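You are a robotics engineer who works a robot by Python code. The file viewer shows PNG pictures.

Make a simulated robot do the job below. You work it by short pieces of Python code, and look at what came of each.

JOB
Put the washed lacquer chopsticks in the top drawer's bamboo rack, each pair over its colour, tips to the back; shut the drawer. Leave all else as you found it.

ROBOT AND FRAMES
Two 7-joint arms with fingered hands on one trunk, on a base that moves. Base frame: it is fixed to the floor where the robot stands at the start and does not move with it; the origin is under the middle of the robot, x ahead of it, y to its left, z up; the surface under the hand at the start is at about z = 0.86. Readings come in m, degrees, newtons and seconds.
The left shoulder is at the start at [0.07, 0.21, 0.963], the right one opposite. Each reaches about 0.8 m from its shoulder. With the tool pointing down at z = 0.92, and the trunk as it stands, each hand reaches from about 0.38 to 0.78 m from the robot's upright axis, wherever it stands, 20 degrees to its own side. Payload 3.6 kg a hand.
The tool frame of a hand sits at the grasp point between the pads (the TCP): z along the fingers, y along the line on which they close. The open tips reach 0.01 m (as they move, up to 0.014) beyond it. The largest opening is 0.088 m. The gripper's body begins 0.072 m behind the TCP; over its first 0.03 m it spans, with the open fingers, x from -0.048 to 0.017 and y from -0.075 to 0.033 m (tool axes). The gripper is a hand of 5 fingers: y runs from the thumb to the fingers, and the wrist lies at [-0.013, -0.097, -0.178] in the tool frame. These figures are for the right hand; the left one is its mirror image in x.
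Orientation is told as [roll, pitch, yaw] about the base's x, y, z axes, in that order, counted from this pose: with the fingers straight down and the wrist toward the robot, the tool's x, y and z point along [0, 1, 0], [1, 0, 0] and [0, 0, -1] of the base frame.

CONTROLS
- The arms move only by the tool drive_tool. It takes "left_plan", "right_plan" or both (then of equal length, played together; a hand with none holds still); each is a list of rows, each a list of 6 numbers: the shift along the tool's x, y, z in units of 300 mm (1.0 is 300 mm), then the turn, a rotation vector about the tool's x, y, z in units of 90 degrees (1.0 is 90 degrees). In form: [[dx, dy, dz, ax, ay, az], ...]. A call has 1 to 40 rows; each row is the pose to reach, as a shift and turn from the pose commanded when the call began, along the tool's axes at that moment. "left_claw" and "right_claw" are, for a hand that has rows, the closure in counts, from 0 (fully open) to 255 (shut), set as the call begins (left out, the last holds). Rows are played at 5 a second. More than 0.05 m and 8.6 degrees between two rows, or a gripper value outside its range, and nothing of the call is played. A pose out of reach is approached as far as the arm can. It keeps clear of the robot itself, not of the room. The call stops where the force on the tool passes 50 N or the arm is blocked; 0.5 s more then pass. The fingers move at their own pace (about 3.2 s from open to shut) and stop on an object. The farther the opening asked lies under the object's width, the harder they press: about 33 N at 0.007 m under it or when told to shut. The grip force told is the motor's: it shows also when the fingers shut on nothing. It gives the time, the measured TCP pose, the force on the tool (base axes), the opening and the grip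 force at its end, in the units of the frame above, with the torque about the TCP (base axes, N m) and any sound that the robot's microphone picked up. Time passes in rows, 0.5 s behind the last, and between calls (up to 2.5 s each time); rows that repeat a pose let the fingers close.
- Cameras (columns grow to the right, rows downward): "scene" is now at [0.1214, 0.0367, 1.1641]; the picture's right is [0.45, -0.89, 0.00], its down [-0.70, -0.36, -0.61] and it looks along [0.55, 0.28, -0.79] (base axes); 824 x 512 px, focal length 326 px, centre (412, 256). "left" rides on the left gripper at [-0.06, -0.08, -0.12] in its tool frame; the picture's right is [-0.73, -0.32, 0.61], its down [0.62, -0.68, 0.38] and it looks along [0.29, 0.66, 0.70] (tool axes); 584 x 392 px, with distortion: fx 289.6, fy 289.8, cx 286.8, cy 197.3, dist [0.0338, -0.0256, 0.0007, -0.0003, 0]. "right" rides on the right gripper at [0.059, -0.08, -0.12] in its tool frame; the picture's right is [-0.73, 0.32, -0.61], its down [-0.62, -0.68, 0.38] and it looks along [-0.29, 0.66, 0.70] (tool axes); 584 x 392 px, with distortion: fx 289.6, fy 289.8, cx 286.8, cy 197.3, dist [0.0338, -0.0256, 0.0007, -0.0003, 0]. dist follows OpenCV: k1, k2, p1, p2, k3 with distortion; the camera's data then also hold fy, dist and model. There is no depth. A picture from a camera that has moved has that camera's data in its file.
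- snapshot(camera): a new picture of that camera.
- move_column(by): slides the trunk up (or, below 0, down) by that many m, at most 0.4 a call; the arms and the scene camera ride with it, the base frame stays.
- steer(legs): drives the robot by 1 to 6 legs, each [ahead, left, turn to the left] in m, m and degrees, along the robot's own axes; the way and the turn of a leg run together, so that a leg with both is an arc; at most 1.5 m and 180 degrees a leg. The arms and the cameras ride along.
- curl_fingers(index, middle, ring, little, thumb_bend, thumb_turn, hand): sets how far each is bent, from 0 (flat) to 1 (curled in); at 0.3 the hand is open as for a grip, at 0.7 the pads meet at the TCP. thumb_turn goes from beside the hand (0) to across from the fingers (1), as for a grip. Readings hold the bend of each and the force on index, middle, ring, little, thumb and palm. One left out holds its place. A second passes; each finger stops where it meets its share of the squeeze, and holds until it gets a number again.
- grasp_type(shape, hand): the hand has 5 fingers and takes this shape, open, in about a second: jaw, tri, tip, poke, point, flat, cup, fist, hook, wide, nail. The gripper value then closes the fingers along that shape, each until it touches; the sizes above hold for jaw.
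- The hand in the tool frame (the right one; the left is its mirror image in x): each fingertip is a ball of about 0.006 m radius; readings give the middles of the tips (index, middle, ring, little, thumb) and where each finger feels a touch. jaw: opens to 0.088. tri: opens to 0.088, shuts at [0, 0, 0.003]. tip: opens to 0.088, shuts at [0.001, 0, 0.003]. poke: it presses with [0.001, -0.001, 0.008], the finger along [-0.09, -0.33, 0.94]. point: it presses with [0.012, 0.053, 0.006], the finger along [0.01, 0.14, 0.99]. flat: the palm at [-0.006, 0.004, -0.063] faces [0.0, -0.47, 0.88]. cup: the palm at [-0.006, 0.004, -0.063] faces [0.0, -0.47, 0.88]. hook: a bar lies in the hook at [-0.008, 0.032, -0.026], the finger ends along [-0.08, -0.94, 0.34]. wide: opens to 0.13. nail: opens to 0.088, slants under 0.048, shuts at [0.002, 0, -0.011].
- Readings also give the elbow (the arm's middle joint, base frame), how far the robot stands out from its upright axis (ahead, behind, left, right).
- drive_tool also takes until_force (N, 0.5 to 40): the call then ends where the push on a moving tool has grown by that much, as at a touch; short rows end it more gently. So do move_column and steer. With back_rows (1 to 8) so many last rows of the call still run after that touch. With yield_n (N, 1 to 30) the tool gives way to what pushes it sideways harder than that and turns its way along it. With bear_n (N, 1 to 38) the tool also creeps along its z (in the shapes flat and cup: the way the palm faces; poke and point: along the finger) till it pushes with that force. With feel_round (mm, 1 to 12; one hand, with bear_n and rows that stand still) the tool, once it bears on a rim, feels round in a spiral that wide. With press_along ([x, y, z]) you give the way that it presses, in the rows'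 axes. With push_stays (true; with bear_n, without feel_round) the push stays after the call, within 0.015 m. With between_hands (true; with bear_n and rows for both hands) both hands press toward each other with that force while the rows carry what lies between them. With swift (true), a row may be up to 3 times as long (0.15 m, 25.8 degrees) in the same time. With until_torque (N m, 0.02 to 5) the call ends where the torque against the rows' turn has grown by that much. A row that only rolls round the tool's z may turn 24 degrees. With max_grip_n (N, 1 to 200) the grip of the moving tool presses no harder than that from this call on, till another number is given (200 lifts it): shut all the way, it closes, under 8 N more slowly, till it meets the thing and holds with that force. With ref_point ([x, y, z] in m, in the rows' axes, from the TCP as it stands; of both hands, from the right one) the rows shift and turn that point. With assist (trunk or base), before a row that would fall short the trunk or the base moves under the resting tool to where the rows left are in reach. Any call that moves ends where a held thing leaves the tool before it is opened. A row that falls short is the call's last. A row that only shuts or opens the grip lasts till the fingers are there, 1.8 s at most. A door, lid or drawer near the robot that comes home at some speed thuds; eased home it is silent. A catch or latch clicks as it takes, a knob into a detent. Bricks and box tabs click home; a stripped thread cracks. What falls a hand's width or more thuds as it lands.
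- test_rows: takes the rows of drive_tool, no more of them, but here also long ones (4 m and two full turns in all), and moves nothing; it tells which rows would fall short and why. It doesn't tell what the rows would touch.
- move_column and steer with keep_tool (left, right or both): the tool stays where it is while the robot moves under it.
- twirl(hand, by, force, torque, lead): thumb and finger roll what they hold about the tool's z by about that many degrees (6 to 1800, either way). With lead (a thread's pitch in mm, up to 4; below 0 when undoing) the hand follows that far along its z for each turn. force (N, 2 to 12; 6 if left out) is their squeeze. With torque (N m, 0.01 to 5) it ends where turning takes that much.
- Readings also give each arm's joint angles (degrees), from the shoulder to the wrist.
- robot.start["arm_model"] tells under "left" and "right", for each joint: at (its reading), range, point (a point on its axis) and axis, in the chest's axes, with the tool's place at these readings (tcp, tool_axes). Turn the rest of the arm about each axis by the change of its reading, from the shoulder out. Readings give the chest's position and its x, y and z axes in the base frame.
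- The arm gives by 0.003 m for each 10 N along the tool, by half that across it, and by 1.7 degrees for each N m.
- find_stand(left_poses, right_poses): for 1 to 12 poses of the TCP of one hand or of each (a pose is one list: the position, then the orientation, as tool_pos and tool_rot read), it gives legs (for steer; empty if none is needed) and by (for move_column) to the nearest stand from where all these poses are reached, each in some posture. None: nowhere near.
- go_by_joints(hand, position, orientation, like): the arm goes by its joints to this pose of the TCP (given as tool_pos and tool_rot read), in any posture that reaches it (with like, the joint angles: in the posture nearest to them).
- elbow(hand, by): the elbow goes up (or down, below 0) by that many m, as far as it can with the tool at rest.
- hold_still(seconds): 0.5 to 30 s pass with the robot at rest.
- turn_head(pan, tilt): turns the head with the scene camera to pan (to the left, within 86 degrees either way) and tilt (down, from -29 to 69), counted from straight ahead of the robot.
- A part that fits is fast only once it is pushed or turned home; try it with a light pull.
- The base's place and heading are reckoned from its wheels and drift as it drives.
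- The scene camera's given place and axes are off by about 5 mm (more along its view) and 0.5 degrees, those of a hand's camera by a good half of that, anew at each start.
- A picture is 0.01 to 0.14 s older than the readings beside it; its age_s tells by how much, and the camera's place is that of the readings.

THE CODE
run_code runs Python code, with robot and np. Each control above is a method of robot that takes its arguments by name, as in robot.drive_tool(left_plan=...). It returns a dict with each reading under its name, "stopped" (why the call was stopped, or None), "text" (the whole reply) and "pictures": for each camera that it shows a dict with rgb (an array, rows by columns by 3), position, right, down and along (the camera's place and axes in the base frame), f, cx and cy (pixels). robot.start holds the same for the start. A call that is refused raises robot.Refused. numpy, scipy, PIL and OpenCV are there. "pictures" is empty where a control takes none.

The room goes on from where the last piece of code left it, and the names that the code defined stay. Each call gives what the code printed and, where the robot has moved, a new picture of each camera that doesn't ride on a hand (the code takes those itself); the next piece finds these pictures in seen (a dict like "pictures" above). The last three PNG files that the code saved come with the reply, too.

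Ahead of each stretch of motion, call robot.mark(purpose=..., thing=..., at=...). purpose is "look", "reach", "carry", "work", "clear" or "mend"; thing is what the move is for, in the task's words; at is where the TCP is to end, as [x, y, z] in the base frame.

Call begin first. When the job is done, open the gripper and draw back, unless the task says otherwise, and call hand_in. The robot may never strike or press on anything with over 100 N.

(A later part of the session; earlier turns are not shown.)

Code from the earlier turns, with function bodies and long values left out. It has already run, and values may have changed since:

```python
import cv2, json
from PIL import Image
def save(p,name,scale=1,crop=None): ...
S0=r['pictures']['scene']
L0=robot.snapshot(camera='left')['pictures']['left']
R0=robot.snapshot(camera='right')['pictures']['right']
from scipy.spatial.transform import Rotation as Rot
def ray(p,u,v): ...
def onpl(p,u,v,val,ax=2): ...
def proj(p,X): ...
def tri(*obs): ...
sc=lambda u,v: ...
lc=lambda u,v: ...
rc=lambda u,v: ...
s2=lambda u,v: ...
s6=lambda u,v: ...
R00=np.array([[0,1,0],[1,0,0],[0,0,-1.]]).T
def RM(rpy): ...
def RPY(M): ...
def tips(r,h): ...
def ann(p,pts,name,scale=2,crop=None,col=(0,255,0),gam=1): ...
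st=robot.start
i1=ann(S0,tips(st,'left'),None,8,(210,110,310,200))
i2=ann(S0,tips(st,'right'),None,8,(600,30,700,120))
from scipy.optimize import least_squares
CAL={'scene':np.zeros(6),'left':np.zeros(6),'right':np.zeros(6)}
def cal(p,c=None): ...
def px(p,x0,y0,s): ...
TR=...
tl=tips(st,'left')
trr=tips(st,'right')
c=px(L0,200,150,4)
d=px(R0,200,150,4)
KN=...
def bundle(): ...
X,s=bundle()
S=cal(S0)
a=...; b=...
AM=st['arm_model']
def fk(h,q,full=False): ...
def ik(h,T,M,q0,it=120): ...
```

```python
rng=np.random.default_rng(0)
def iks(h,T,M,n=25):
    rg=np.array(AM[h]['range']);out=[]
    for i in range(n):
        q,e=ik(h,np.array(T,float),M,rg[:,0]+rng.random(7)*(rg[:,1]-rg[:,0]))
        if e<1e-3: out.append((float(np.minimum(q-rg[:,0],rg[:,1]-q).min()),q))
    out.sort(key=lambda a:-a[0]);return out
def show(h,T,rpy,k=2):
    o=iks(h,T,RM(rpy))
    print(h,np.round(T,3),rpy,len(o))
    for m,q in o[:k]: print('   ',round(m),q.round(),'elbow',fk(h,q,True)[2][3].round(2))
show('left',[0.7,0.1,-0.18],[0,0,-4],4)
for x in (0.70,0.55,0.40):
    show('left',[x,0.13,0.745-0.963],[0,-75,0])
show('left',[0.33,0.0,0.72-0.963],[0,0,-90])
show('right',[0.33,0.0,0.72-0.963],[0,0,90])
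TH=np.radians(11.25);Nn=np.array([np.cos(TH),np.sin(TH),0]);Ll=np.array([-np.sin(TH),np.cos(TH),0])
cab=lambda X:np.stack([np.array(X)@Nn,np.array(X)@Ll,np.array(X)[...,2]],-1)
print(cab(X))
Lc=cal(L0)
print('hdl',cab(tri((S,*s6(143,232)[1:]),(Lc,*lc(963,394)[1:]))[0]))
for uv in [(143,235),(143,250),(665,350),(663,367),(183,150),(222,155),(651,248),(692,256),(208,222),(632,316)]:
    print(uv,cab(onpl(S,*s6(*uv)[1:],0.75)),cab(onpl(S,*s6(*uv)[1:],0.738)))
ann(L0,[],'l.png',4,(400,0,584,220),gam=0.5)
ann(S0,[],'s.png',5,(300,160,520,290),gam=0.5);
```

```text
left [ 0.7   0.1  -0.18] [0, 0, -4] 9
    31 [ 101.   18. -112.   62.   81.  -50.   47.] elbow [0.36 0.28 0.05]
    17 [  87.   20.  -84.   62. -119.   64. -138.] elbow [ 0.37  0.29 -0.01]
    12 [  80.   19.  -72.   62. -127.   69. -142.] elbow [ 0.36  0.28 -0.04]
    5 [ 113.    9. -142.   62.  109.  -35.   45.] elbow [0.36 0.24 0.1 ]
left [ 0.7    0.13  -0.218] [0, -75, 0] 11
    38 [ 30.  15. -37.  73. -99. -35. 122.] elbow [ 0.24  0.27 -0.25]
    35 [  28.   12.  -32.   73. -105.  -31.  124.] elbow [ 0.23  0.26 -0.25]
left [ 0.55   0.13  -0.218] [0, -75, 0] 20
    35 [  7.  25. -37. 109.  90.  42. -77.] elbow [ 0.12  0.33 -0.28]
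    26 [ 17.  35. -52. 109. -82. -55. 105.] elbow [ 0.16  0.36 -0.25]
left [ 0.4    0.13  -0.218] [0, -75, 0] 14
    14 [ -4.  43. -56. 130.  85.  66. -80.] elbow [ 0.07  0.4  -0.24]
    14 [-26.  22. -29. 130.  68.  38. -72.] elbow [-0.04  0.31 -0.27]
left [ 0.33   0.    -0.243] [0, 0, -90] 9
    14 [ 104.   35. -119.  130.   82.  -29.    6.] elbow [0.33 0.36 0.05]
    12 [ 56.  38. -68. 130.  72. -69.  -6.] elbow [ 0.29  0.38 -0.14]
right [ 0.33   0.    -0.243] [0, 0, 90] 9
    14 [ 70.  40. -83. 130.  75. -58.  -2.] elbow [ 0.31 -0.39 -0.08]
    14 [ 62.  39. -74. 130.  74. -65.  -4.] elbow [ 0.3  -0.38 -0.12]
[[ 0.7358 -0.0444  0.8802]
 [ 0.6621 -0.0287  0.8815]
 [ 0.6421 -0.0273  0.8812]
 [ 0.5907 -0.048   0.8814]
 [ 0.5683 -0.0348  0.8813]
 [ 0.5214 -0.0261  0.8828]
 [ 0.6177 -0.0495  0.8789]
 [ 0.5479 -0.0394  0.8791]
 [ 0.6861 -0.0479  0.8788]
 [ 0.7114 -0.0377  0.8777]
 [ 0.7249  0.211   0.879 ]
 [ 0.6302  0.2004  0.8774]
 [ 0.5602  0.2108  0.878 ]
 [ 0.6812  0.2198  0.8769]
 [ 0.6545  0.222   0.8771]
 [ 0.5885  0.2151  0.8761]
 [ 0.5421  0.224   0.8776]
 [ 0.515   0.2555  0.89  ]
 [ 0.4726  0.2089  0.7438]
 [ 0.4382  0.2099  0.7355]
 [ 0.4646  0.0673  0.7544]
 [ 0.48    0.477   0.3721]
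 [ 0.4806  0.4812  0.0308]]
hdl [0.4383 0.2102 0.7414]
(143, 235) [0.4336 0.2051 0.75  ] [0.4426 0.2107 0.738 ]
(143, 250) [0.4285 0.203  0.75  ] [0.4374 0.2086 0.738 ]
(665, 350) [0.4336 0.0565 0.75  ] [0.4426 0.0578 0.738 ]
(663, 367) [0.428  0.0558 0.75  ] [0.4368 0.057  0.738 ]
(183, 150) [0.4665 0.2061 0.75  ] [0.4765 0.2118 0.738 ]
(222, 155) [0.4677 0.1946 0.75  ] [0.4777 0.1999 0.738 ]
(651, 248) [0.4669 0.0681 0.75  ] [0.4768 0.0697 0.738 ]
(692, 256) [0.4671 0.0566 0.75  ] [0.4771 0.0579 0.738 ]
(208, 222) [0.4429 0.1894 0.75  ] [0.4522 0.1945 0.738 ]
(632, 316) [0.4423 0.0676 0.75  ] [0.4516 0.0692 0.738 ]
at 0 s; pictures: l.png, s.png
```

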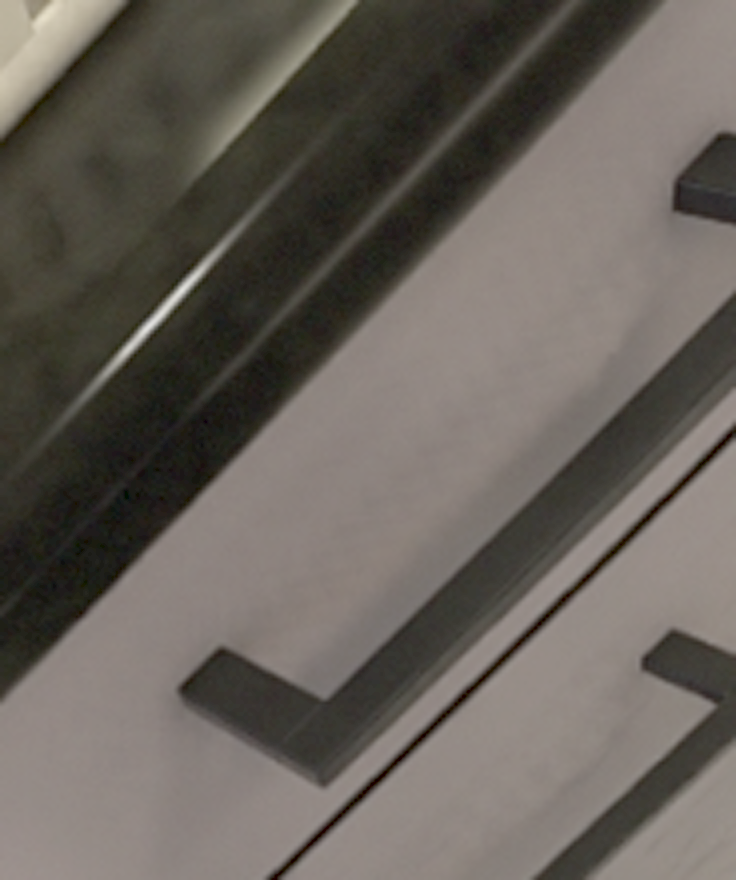

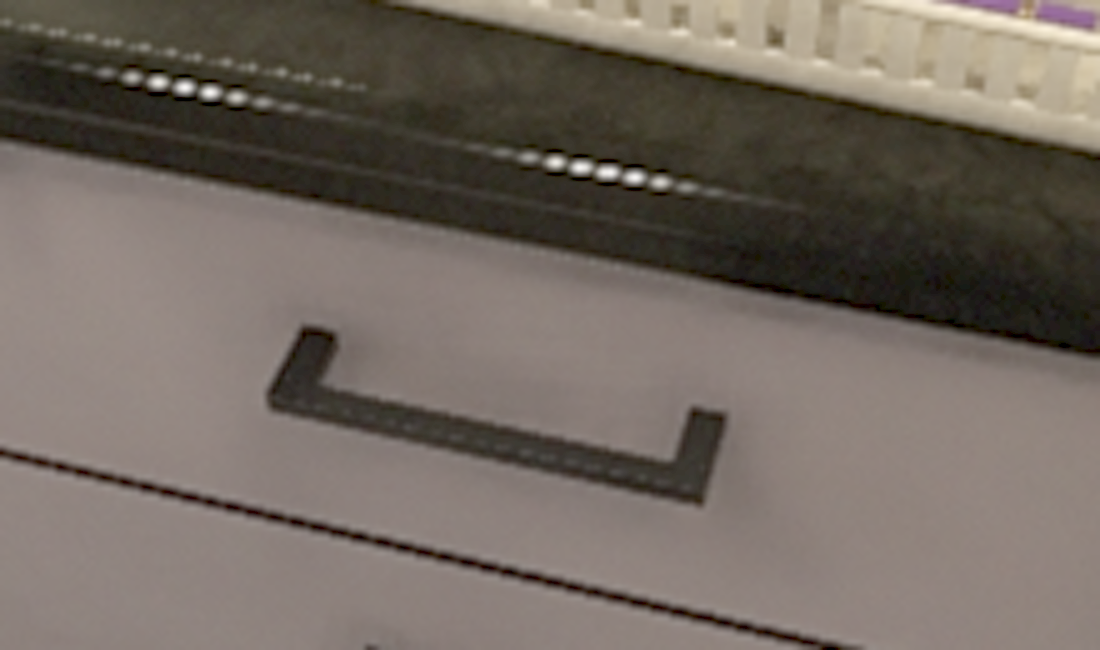

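```python
def snap(c):
    r=robot.snapshot(camera=c);p=r['pictures'][c];p['cam']=c;p['r']={k:v for k,v in r.items() if k!='pictures'};return p
robot.mark(purpose='look',thing='floor behind the robot',at=st['right_tool_pos'])
r=robot.turn_head(pan=-86,tilt=45)
print(r['text'])
```

```text
clock: 2.3
left_tool_pos: [0.3604, 0.3977, 0.8826]
left_tool_rot: [-0.1, 0.0, 0.0]
left_force: [0.5, 0.2, 0.3]
left_wrist_torque: [-0.04, -0.01, 0.01]
left_finger_gap: 0.0877
left_grip_force: 0.0
left_shape: jaw
left_bend: [0.3, 0.3, 0.3, 0.3, 0.3, 0.97]
left_finger forces: [0.0, 0.1, 0.0, 0.1, 0.1, 0.0]
left_fingertips: [[-0.0051, 0.0488, 0.0025], [0.0091, 0.0491, 0.0026], [0.0232, 0.0499, -0.0003], [0.0362, 0.0483, -0.0163], [0.0, -0.0495, 0.0008]]
left_joint angles: [-63.9, 73.7, 90.9, 132.8, 85.8, -80.9, 26.8]
left_elbow: [0.0174, 0.5155, 0.9391]
right_tool_pos: [0.5684, -0.0059, 0.9846]
right_tool_rot: [-0.1, 0.1, 0.0]
right_force: [1.0, 0.5, -0.1]
right_wrist_torque: [-0.01, -0.01, -0.03]
right_finger_gap: 0.0878
right_grip_force: 0.0
right_shape: jaw
right_bend: [0.3, 0.3, 0.3, 0.3, 0.3, 0.97]
right_finger forces: [0.0, 0.0, 0.0, 0.0, 0.0, 0.0]
right_fingertips: [[0.0049, 0.0488, 0.0022], [-0.0094, 0.0502, 0.0033], [-0.0237, 0.0486, -0.0003], [-0.036, 0.0478, -0.0159], [0.0, -0.05, 0.0003]]
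right_joint angles: [121.7, 16.7, -97.1, 82.9, -94.0, 80.9, -113.2]
right_elbow: [0.3286, -0.2712, 1.12]
trunk travel left (down, up): [-0.499, 0.441]
robot x, y, heading: [-0.0022, -0.0023, 0.1]
stands out: [0.633, 0.267, 0.577, 0.336]
chest position: [0.0019, 0.002, 0.9629]
chest axes: [[1.0, 0.0, -0.002], [0.0, 1.0, -0.0014], [0.002, 0.0014, 1.0]]
head pan, tilt: [-85.9, 45.0]
at 2 s; pictures: scene
```

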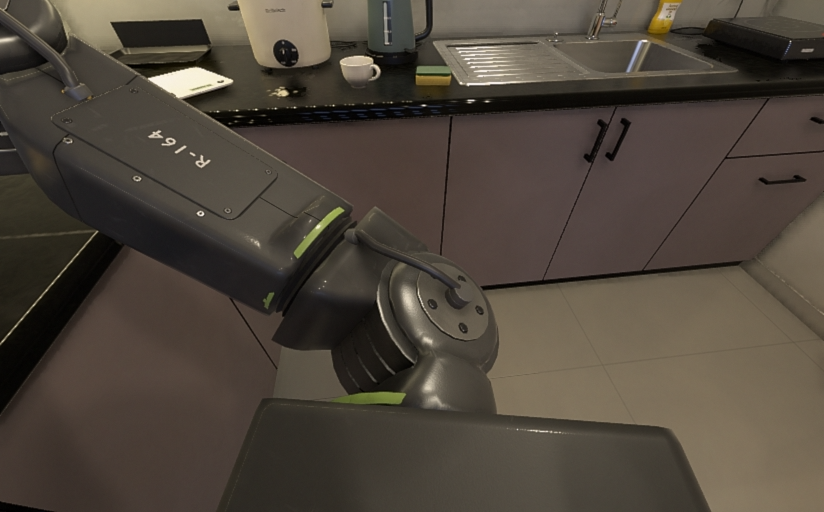

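```python
def W(n,l,z): return n*Nn+l*Ll+np.array([0,0,z])
robot.mark(purpose='reach',thing='top drawer handle',at=W(0.445,0.133,0.742).tolist())
r=robot.steer(legs=[[-0.257,-0.04,11.15]])
print(r['stopped'],r['robot x, y, heading'])
r=robot.turn_head(pan=10,tilt=45)
print(r['text'])
S1=snap('scene');L1=snap('left');R1=snap('right')
ann(cal(S1),X,'s.png',2);ann(cal(L1),X,'l.png',2);ann(cal(R1),X,'r.png',2);
```

```text
None [-0.2493, -0.0646, 11.6]
clock: 6.7
left_tool_pos: [0.0235, 0.3963, 0.8829]
left_tool_rot: [-0.1, 0.2, 11.4]
left_force: [-1.1, 0.1, -0.4]
left_wrist_torque: [0.01, -0.02, 0.0]
left_finger_gap: 0.0877
left_grip_force: 0.0
left_shape: jaw
left_bend: [0.3, 0.3, 0.3, 0.3, 0.3, 0.97]
left_finger forces: [0.0, 0.1, 0.0, 0.1, 0.1, 0.1]
left_fingertips: [[-0.0051, 0.0488, 0.0025], [0.0091, 0.0491, 0.0026], [0.0232, 0.0499, -0.0003], [0.0362, 0.0483, -0.0163], [0.0, -0.0495, 0.0008]]
left_joint angles: [-63.9, 73.7, 91.0, 132.8, 85.8, -80.9, 26.8]
left_elbow: [-0.3346, 0.4439, 0.9399]
right_tool_pos: [0.3086, 0.0426, 0.9847]
right_tool_rot: [-0.2, 0.2, 11.4]
right_force: [-0.1, -0.2, -0.2]
right_wrist_torque: [0.01, 0.01, 0.0]
right_finger_gap: 0.0878
right_grip_force: 0.0
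right_shape: jaw
right_bend: [0.3, 0.3, 0.3, 0.3, 0.3, 0.97]
right_finger forces: [0.1, 0.0, 0.0, 0.1, 0.0, 0.0]
right_fingertips: [[0.0049, 0.0488, 0.0022], [-0.0094, 0.0502, 0.0033], [-0.0237, 0.0486, -0.0003], [-0.036, 0.0478, -0.0159], [0.0, -0.05, 0.0003]]
right_joint angles: [121.7, 16.8, -97.1, 82.9, -94.0, 80.9, -113.2]
right_elbow: [0.1259, -0.2653, 1.1178]
trunk travel left (down, up): [-0.499, 0.441]
robot x, y, heading: [-0.2493, -0.0646, 11.6]
stands out: [0.633, 0.267, 0.577, 0.336]
chest position: [-0.2485, -0.0648, 0.9625]
chest axes: [[0.9803, 0.1973, -0.0021], [-0.1973, 0.9803, -0.0014], [0.0017, 0.0018, 1.0]]
head pan, tilt: [9.9, 45.0]
at 7 s; pictures: scene, s.png, l.png, r.png
```

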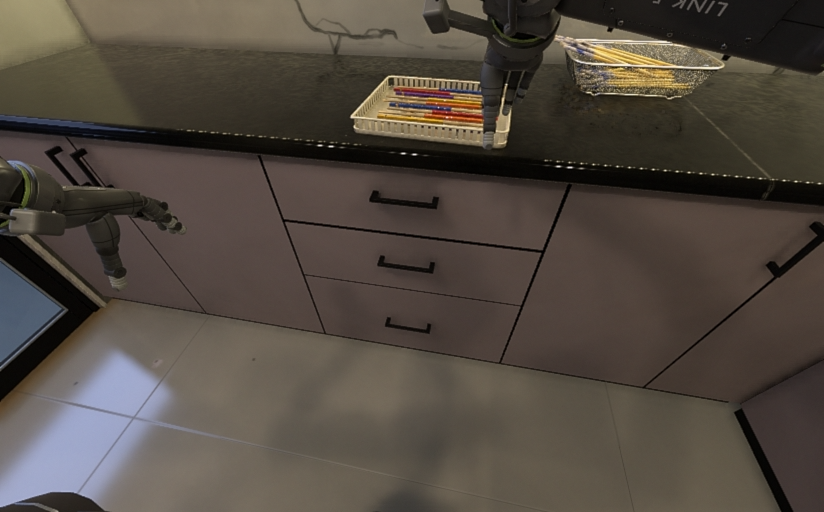

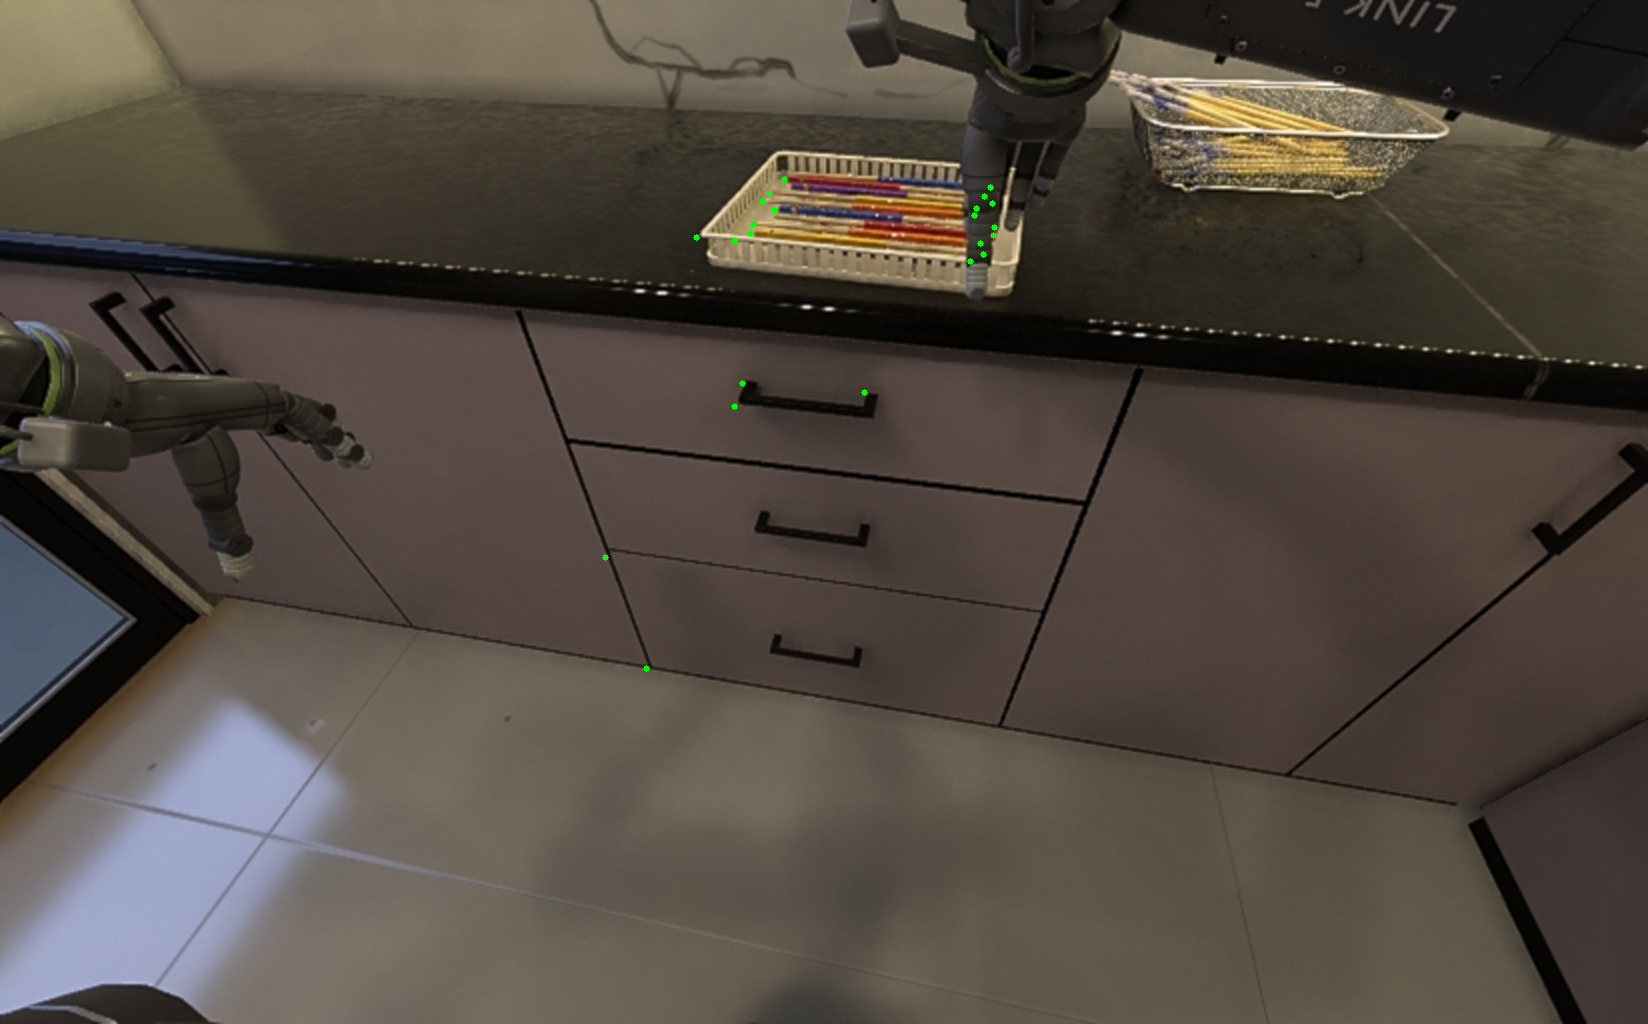

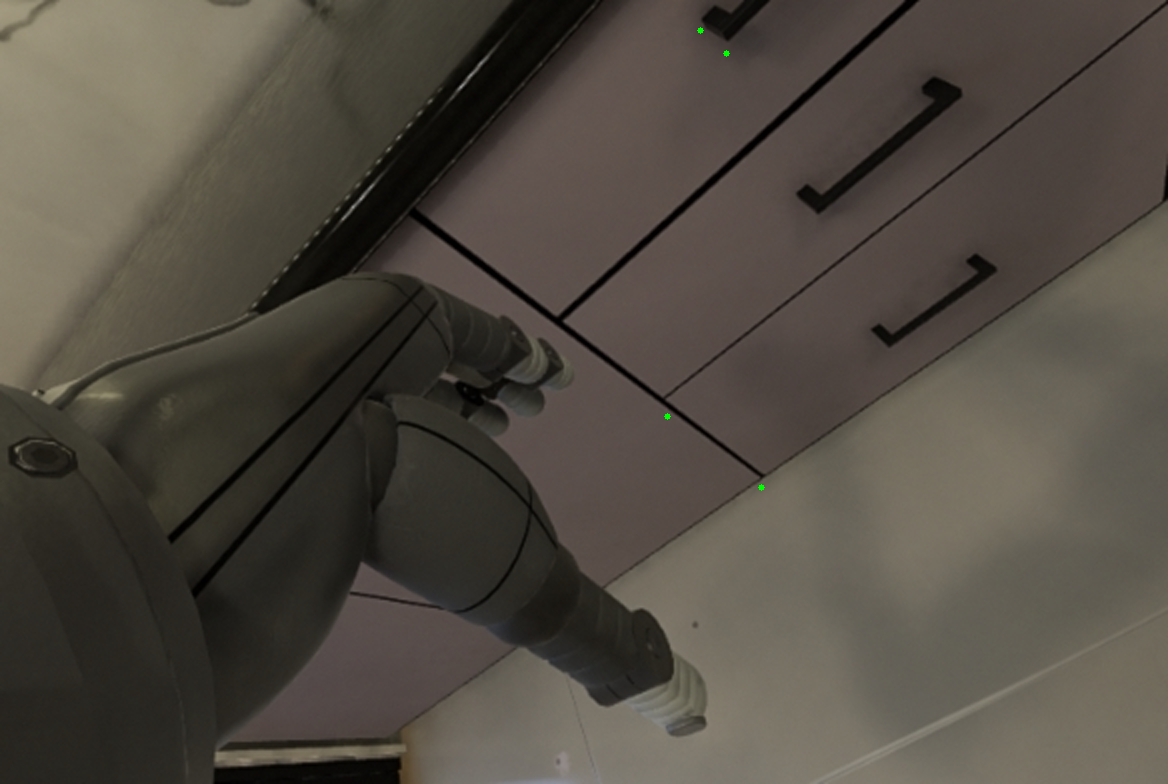

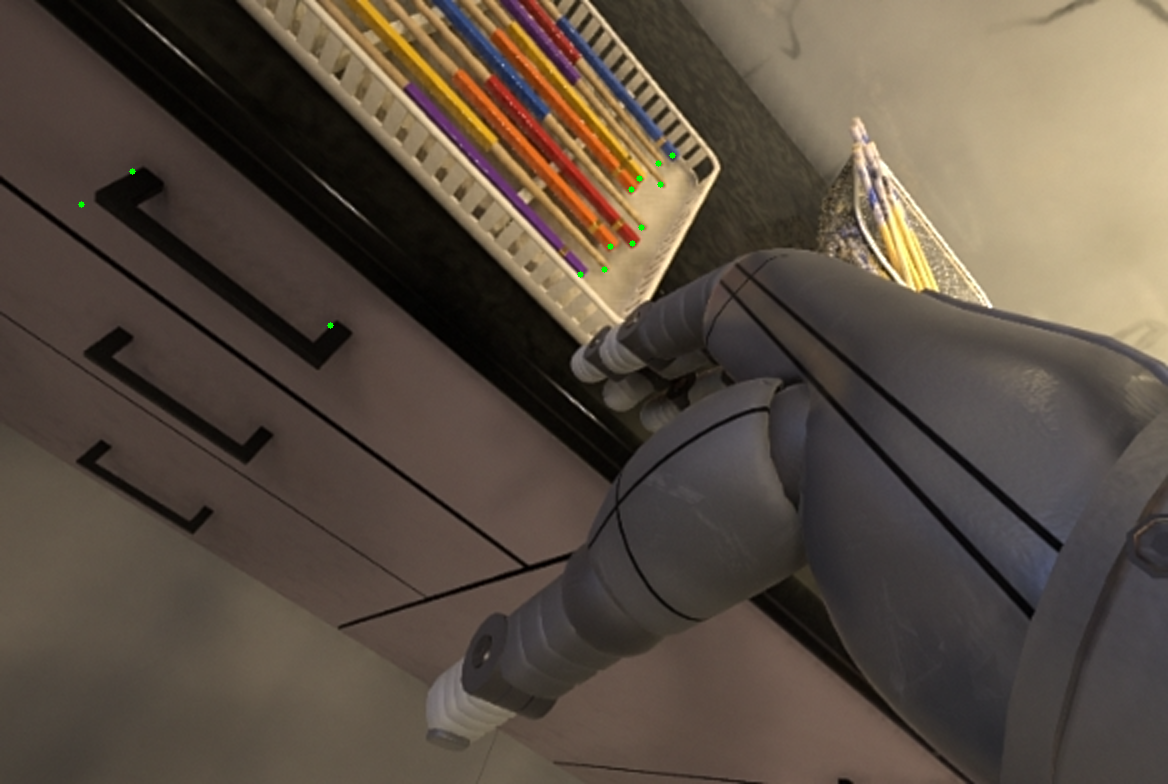

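```python
a=px(S1,0,0,2);b=px(L1,0,0,2);c=px(R1,0,0,2)
n0=len(TR)
TR+=[[a(568,441),b(560,320)],[a(608,549),b(666,400)],[a(651,668),b(764,476)],[a(1086,503),c(526,567)],[a(1045,611),c(426,597)],[a(1001,725),c(339,627)],
[a(738,404),b(726,40),c(95,196)],[a(873,418),c(319,368)],[a(754,532),b(819,213),c(84,354)],[a(866,547),c(246,464)],[a(770,653),b(890,348),c(77,461)],[a(859,667),c(194,533)],[a(878,395),c(352,334)]]
X,s=bundle();print(cab(X[n0:]));print(cab(X[:n0]))
for o in range(n0,len(TR)): print([ (proj(cal(p),X[o])[0]-[u,v]).round(1) for p,u,v in TR[o]])
```

```text
scene [ 0.0004  0.0047 -0.0006] [-0.3161 -0.6289  0.1562]
left [-0.0016 -0.0012 -0.0007] [ 0.1635 -0.177  -0.0681]
right [0.0034 0.0022 0.005 ] [-0.2697  0.2021 -0.2447]
rms 0.4921544643883721 max 1.9885715864317415
[[ 0.4731  0.4595  0.6275]
 [ 0.47    0.4576  0.4142]
 [ 0.478   0.4633  0.0592]
 [ 0.4711 -0.2005  0.6244]
 [ 0.4708 -0.2001  0.4084]
 [ 0.4738 -0.2063  0.0611]
 [ 0.4422  0.2064  0.7415]
 [ 0.4416  0.0544  0.7398]
 [ 0.4404  0.2048  0.5328]
 [ 0.4388  0.0539  0.5327]
 [ 0.441   0.2045  0.2348]
 [ 0.4398  0.0537  0.237 ]
 [ 0.4728  0.0535  0.7483]]
[[ 0.732  -0.044   0.8826]
 [ 0.6598 -0.0284  0.8832]
 [ 0.64   -0.027   0.8827]
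 [ 0.5893 -0.0477  0.8823]
 [ 0.5668 -0.0345  0.8821]
 [ 0.52   -0.0258  0.8835]
 [ 0.6161 -0.0492  0.8799]
 [ 0.5465 -0.0391  0.8799]
 [ 0.6836 -0.0475  0.8806]
 [ 0.7081 -0.0374  0.8799]
 [ 0.7286  0.2119  0.8787]
 [ 0.6323  0.2009  0.8774]
 [ 0.5616  0.2112  0.8781]
 [ 0.6842  0.2206  0.8767]
 [ 0.6571  0.2227  0.8769]
 [ 0.5902  0.2156  0.8761]
 [ 0.5434  0.2243  0.8777]
 [ 0.5162  0.2559  0.89  ]
 [ 0.4729  0.2091  0.7451]
 [ 0.4385  0.2099  0.737 ]
 [ 0.4655  0.0678  0.7556]
 [ 0.4757  0.4706  0.3899]
 [ 0.4756  0.4727  0.0636]]
[array([-0. , -0.2]), array([0.1, 0.1])]
[array([-0. ,  0.1]), array([-0.1, -0.1])]
[array([ 0.3, -0.8]), array([0.3, 0.7])]
[array([-0.5,  0.2]), array([0.4, 0.1])]
[array([-1.1,  0.2]), array([0.8, 0.2])]
[array([ 0.6, -0.1]), array([-0.5, -0.2])]
[array([-0.2, -0.8]), array([-0.1,  0.1]), array([-0. ,  0.4])]
[array([0.1, 0. ]), array([-0., -0.])]
[array([ 0.3, -0.2]), array([0.1, 0.2]), array([-0.1, -0. ])]
[array([0.1, 0. ]), array([-0., -0.])]
[array([0. , 0.1]), array([-0. , -0.1]), array([-0., -0.])]
[array([0.4, 0. ]), array([-0.2, -0.1])]
[array([-0., -0.]), array([0., 0.])]
at 7 s; pictures: none, as the robot has not moved
```

```python
LAST={'r':r}
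def pose(h,r=None):
    r=r or LAST['r'];return np.array(r[h+'_tool_pos'],float),RM(r[h+'_tool_rot'])
def rep(r,h,more=False):
    LAST['r']=r
    print('t',r['clock'],'stop',r['stopped'],'| cab',cab(r[h+'_tool_pos']),r[h+'_tool_rot'],'F',r[h+'_force'],'gap',r[h+'_finger_gap'],'grip',r[h+'_grip_force'],'ff',r[h+'_finger forces'],'q',r[h+'_joint angles'])
    ks=set(st.keys());ex=[l for l in r['text'].split('\n') if l.split(':')[0] not in ks and l.strip()]
    if ex: print('   ',ex)
    if more: print('    tips',r[h+'_fingertips'],'bend',r[h+'_bend'],'elbow',cab(r[h+'_elbow']))
    return r
def tochest(P,M,r=None):
    r=r or LAST['r'];C=np.array(r['chest axes']);return C@(np.array(P)-r['chest position']),C@M
YAW=11.25
P=W(0.37,0.125,0.744);rpy=[0,-80,YAW]
q,e=ik('left',*tochest(P,RM(rpy)),[12,25,-38,95,90,40,-75]);print(q,e)
robot.mark(purpose='reach',thing='top drawer handle',at=W(0.453,0.125,0.744).tolist())
try:
    r=rep(robot.go_by_joints(hand='left',position=P.tolist(),orientation=rpy,like=q.tolist()),'left',True)
except robot.Refused as e: print('REF',e)
L2=snap('left')
hp=[W(n,l,z) for n in (0.441,0.472) for l in (0.054,0.206) for z in (0.74,0.748)]
ann(cal(L2),hp,'l.png',2,gam=.6);
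```

```text
[ 20.4853  22.9848 -40.1572  89.1912  80.2411  43.0753 -59.1166] 3.0153459152145483e-06
REF it found no way there; nothing moved
at 7 s; pictures: scene, l.png
```

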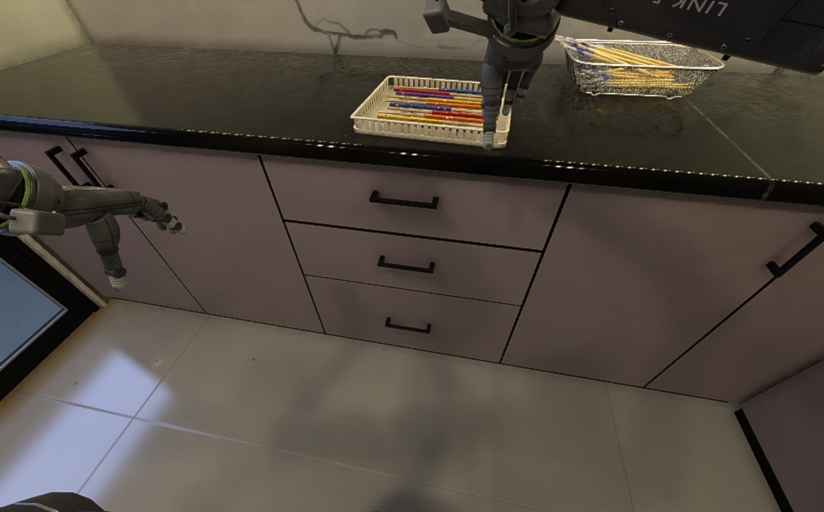

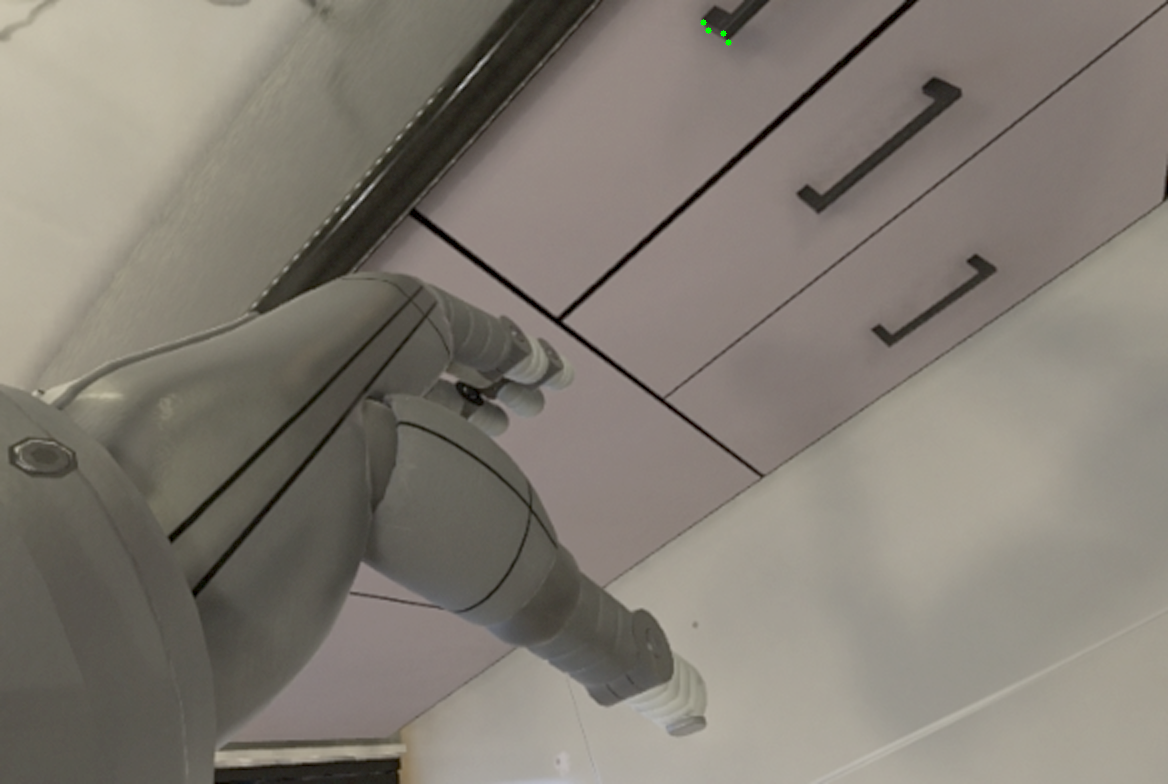

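```python
from scipy.spatial.transform import Slerp
from scipy.ndimage import gaussian_filter1d
def path(P0,M0,wps,v=0.04,w=8.0,blend=1.0,ease=1.0,n=None):
    """wps: list of (pos,M[,v]); returns poses per row; corners rounded, ends eased"""
    Ps=[np.array(P0,float)];Ms=[M0];T=[0.]
    for wp in wps:
        p,m=np.array(wp[0],float),wp[1];vv=wp[2] if len(wp)>2 else v
        T.append(T[-1]+max(np.linalg.norm(p-Ps[-1])/vv,np.degrees(Rot.from_matrix(Ms[-1].T@m).magnitude())/w,1e-3));Ps.append(p);Ms.append(m)
    Ps=np.array(Ps);RV=np.array([Rot.from_matrix(M0.T@m).as_rotvec() for m in Ms])
    Y=np.hstack([Ps,RV]);dt=0.02;hw=int(round(blend/dt))
    t=np.arange(-2*hw,int(np.ceil(T[-1]/dt))+2*hw+1)*dt
    Yd=np.stack([np.interp(t,T,Y[:,k]) for k in range(6)],1)
    ker=np.ones(2*hw+1)/(2*hw+1);Ys=np.stack([np.convolve(Yd[:,k],ker,'valid') for k in range(6)],1)
    N=n or int(np.ceil((len(Ys)-1)*dt))
    idx=np.linspace(0,len(Ys)-1,N+1)[1:]
    Yr=np.stack([np.interp(idx,np.arange(len(Ys)),Ys[:,k]) for k in range(6)],1)
    return [(y[:3],M0@Rot.from_rotvec(y[3:]).as_matrix()) for y in Yr]
def torows(P0,M0,ps): return [list(map(float,np.r_[M0.T@(p-P0)/0.3,Rot.from_matrix(M0.T@m).as_rotvec()/(np.pi/2)])) for p,m in ps]
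q0=np.array(LAST['r']['left_joint angles'])
for s_ in np.linspace(0,1,6): print(fk('left',q0+(q-q0)*s_)[0])
P0,M0=pose('left')
ps=path(P0,M0,[(W(0.37,0.125,0.744),RM([0,-80,YAW]))]);print(len(ps))
qq=q0
for p,m in ps:
    qq,e=ik('left',*tochest(p,m),qq);print(qq.round(),round(e,4))
t=robot.test_rows(left_plan=torows(P0,M0,ps));print(t['text'][:1500])
ps2=ps+[(W(0.453,0.125,0.744),ps[-1][1]),(W(0.12,0.125,0.744),ps[-1][1])]
t=robot.test_rows(left_plan=torows(P0,M0,ps2));print({k:v for k,v in t.items() if k not in st})
```

```text
[ 0.3567  0.395  -0.0773]
[ 0.4096  0.4246 -0.1155]
[ 0.4684  0.4328 -0.1685]
[ 0.5355  0.3885 -0.2217]
[ 0.5983  0.2822 -0.244 ]
[ 0.6271  0.139  -0.217 ]
13
[-64.  74.  90. 133.  84. -78.  28.] 0.0
[-65.  74.  87. 137.  78. -71.  32.] 0.0
[-66.  75.  80. 140.  65. -62.  42.] 0.0002
[-66.  79.  71. 143.  47. -56.  54.] 0.0
[-66.  85.  62. 144.  25. -52.  71.] 0.0
[-66.  93.  51. 142.   2. -55.  91.] 0.0
[-66. 106.  41. 138. -16. -63. 110.] 0.0
[-66. 123.  31. 132. -26. -77. 128.] 0.0
[-66. 135.  26. 125. -28. -81. 139.] 0.0235
[-66. 143.  24. 118. -28. -81. 145.] 0.0567
[-66. 147.  24. 113. -28. -81. 148.] 0.0912
[-66. 147.  25. 112. -30. -81. 148.] 0.1178
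[-66. 147.  25. 111. -31. -81. 148.] 0.127
left hand would fall short: row 9, 10, 11, 12, 13 (row 9: joint 1, 6 at its end (1 is at the shoulder); short by 0.029 m and 6.0 degrees; another posture of the arm reaches the last pose; with assist the robot looks for a place from which the rows are in reach)
left fingertips at the last pose, as now bent (base frame): [[0.35, 0.19, 0.793], [0.349, 0.204, 0.794], [0.343, 0.217, 0.794], [0.325, 0.227, 0.795], [0.332, 0.192, 0.696]]
{'left hand would fall short': 'row 9, 10, 11, 12, 13, 14, 15 (row 9: joint 1, 6 at its end (1 is at the shoulder); short by 0.029 m and 6.0 degrees; another posture of the arm reaches the last pose; with assist the robot looks for a place from which the rows are in reach)', 'left fingertips at the last pose, as now bent (base frame)': [[0.105, 0.142, 0.792], [0.104, 0.155, 0.793], [0.098, 0.169, 0.794], [0.08, 0.178, 0.795], [0.087, 0.143, 0.695]]}
at 7 s; pictures: scene
```

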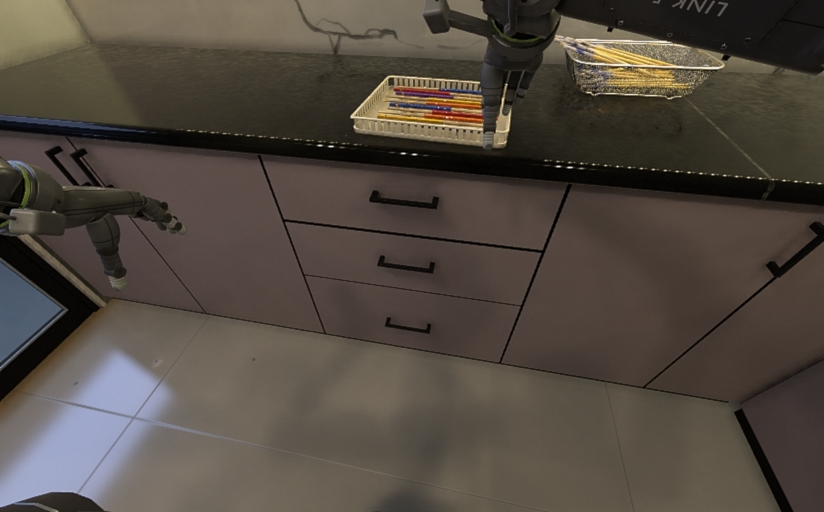

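```python
robot.mark(purpose='reach',thing='top drawer handle',at=W(0.453,0.125,0.744).tolist())
for (n,l,z,pt,yw) in [(0.33,0.14,0.745,-80,0),(0.30,0.18,0.75,-75,0),(0.28,0.24,0.76,-70,0),(0.25,0.30,0.77,-65,0),(0.2,0.33,0.78,-60,0)]:
    P=W(n,l,z);rpy=[0,pt,YAW+yw]
    q,e=ik('left',*tochest(P,RM(rpy)),[0,30,-25,105,85,25,-60]);print(q.round(),e)
    try:
        r=rep(robot.go_by_joints(hand='left',position=P.tolist(),orientation=rpy,like=q.tolist()),'left',True);break
    except robot.Refused as ex: print('REF',ex)
L2=snap('left')
ann(cal(L2),hp,'l.png',2,gam=.6);
```

```text
[  9.  21. -29.  99.  73.  36. -59.] 1.8035719260332155e-06
REF it found no way there; nothing moved
[  0.  26. -22. 110.  85.  29. -69.] 0.00015210301399012555
REF it found no way there; nothing moved
[ -7.  33. -12. 117. 103.  24. -77.] 7.305240791491646e-06
REF it found no way there; nothing moved
[-18.  46.  -1. 123. 116.  25. -77.] 0.00011035937608008829
t 10.0 stop None | cab [0.2505 0.3008 0.7691] [0.1, -65.2, 10.9] F [-0.3, 0.3, -0.1] gap 0.0878 grip 0.0 ff [0.1, 0.1, 0.0, 0.0, 0.1, 0.1] q [-18.1, 47.6, -2.3, 123.8, 114.7, 26.3, -74.8]
    tips [[-0.0051, 0.0488, 0.0025], [0.0091, 0.0491, 0.0026], [0.0232, 0.0499, -0.0003], [0.0362, 0.0483, -0.0163], [0.0, -0.0495, 0.0008]] bend [0.3, 0.3, 0.3, 0.3, 0.3, 0.97] elbow [-0.228   0.4194  0.7554]
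at 10 s; pictures: scene, l.png
```

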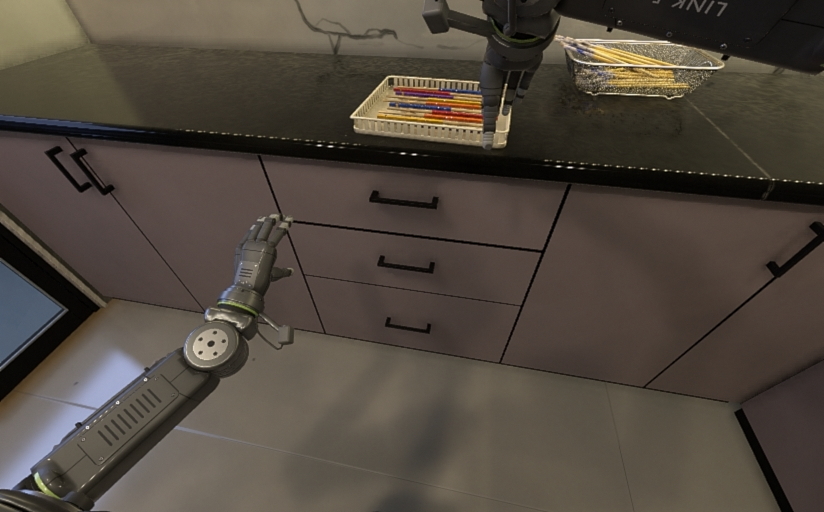

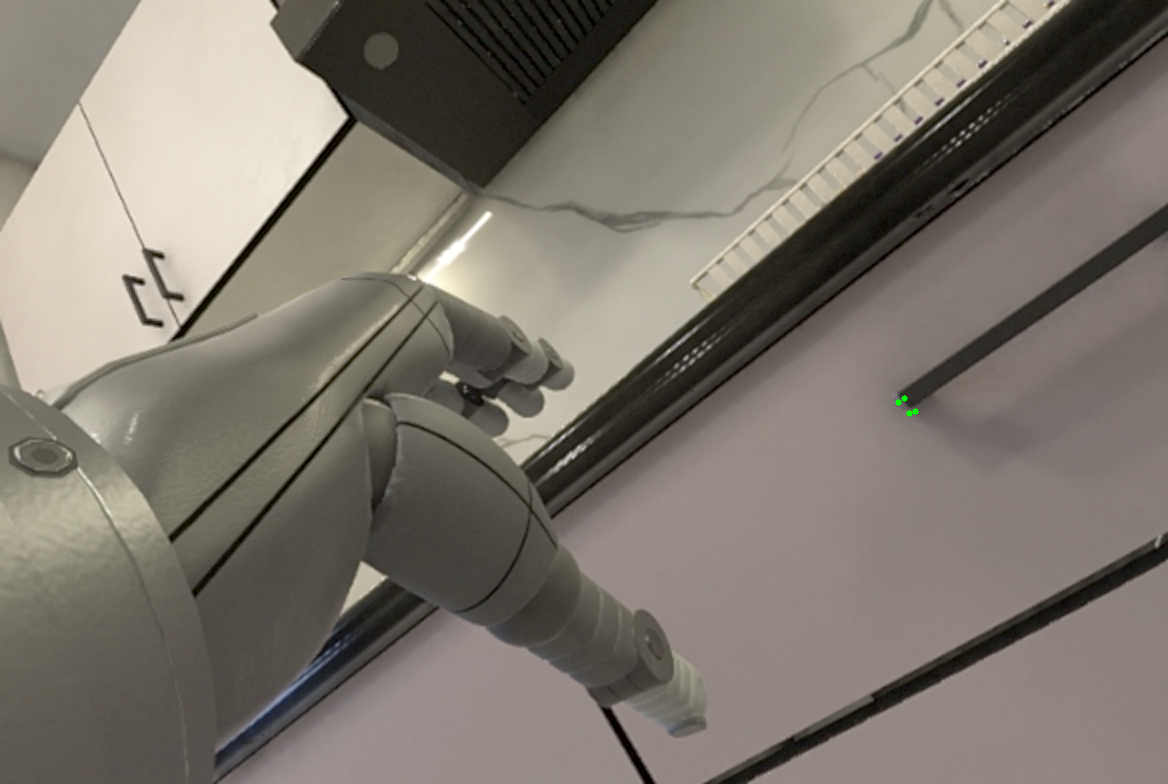

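```python
def go(h,wps,claw=None,v=0.04,w=8.0,blend=1.0,hold=0,test=True,n=None,start=None,**kw):
    P0,M0=start or pose(h)
    ps=path(P0,M0,wps,v,w,blend,n=n);ps+= [ps[-1]]*hold
    rows=torows(P0,M0,ps)
    if test:
        t=robot.test_rows(**{h+'_plan':rows})
        if 'fall short' in t['text'] and 'no row' not in t['text']:
            print('TEST',t['text'][:700])
            if test!='warn': raise RuntimeError('short')
    a={h+'_plan':rows}
    if claw is not None: a[h+'_claw']=int(claw)
    return rep(robot.drive_tool(**a,**kw),h)
def stay(h,n,claw=None,**kw):
    a={h+'_plan':[[0]*6]*n}
    if claw is not None: a[h+'_claw']=int(claw)
    return rep(robot.drive_tool(**a,**kw),h,True)
MH=RM([0,-80,YAW])
P0,M0=pose('left')
ps=path(P0,M0,[(W(0.385,0.125,0.746),MH),(W(0.452,0.125,0.746),MH,0.02),(W(0.12,0.125,0.746),MH)])
t=robot.test_rows(left_plan=torows(P0,M0,ps));print(t['text'])
if 'would fall short' not in t['text']:
    robot.mark(purpose='reach',thing='top drawer handle',at=W(0.452,0.125,0.746).tolist())
    r=go('left',[(W(0.385,0.125,0.746),MH),(W(0.452,0.125,0.746),MH,0.018)],claw=130,test=False)
    L3=snap('left');ann(cal(L3),hp,'l.png',2,gam=.6);R3=snap('right');ann(cal(R3),hp,'r.png',5,(0,50,220,250),gam=.6);
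```

```text
every row is in reach
left fingertips at the last pose, as now bent (base frame): [[0.105, 0.142, 0.795], [0.104, 0.156, 0.796], [0.098, 0.169, 0.797], [0.079, 0.179, 0.797], [0.086, 0.143, 0.698]]
t 12.9 stop None | cab [0.4518 0.1251 0.7452] [-0.4, -79.5, 11.7] F [-0.8, -0.1, 1.0] gap 0.0423 grip 0.0 ff [0.0, 0.1, 0.0, 0.1, 0.0, 0.0] q [32.1, 14.0, -37.0, 67.5, 68.9, 38.7, -45.9]
    ["left joints allow a turn about the tool's z of: [260.0, -80.0]"]
at 13 s; pictures: scene, l.png, r.png
```

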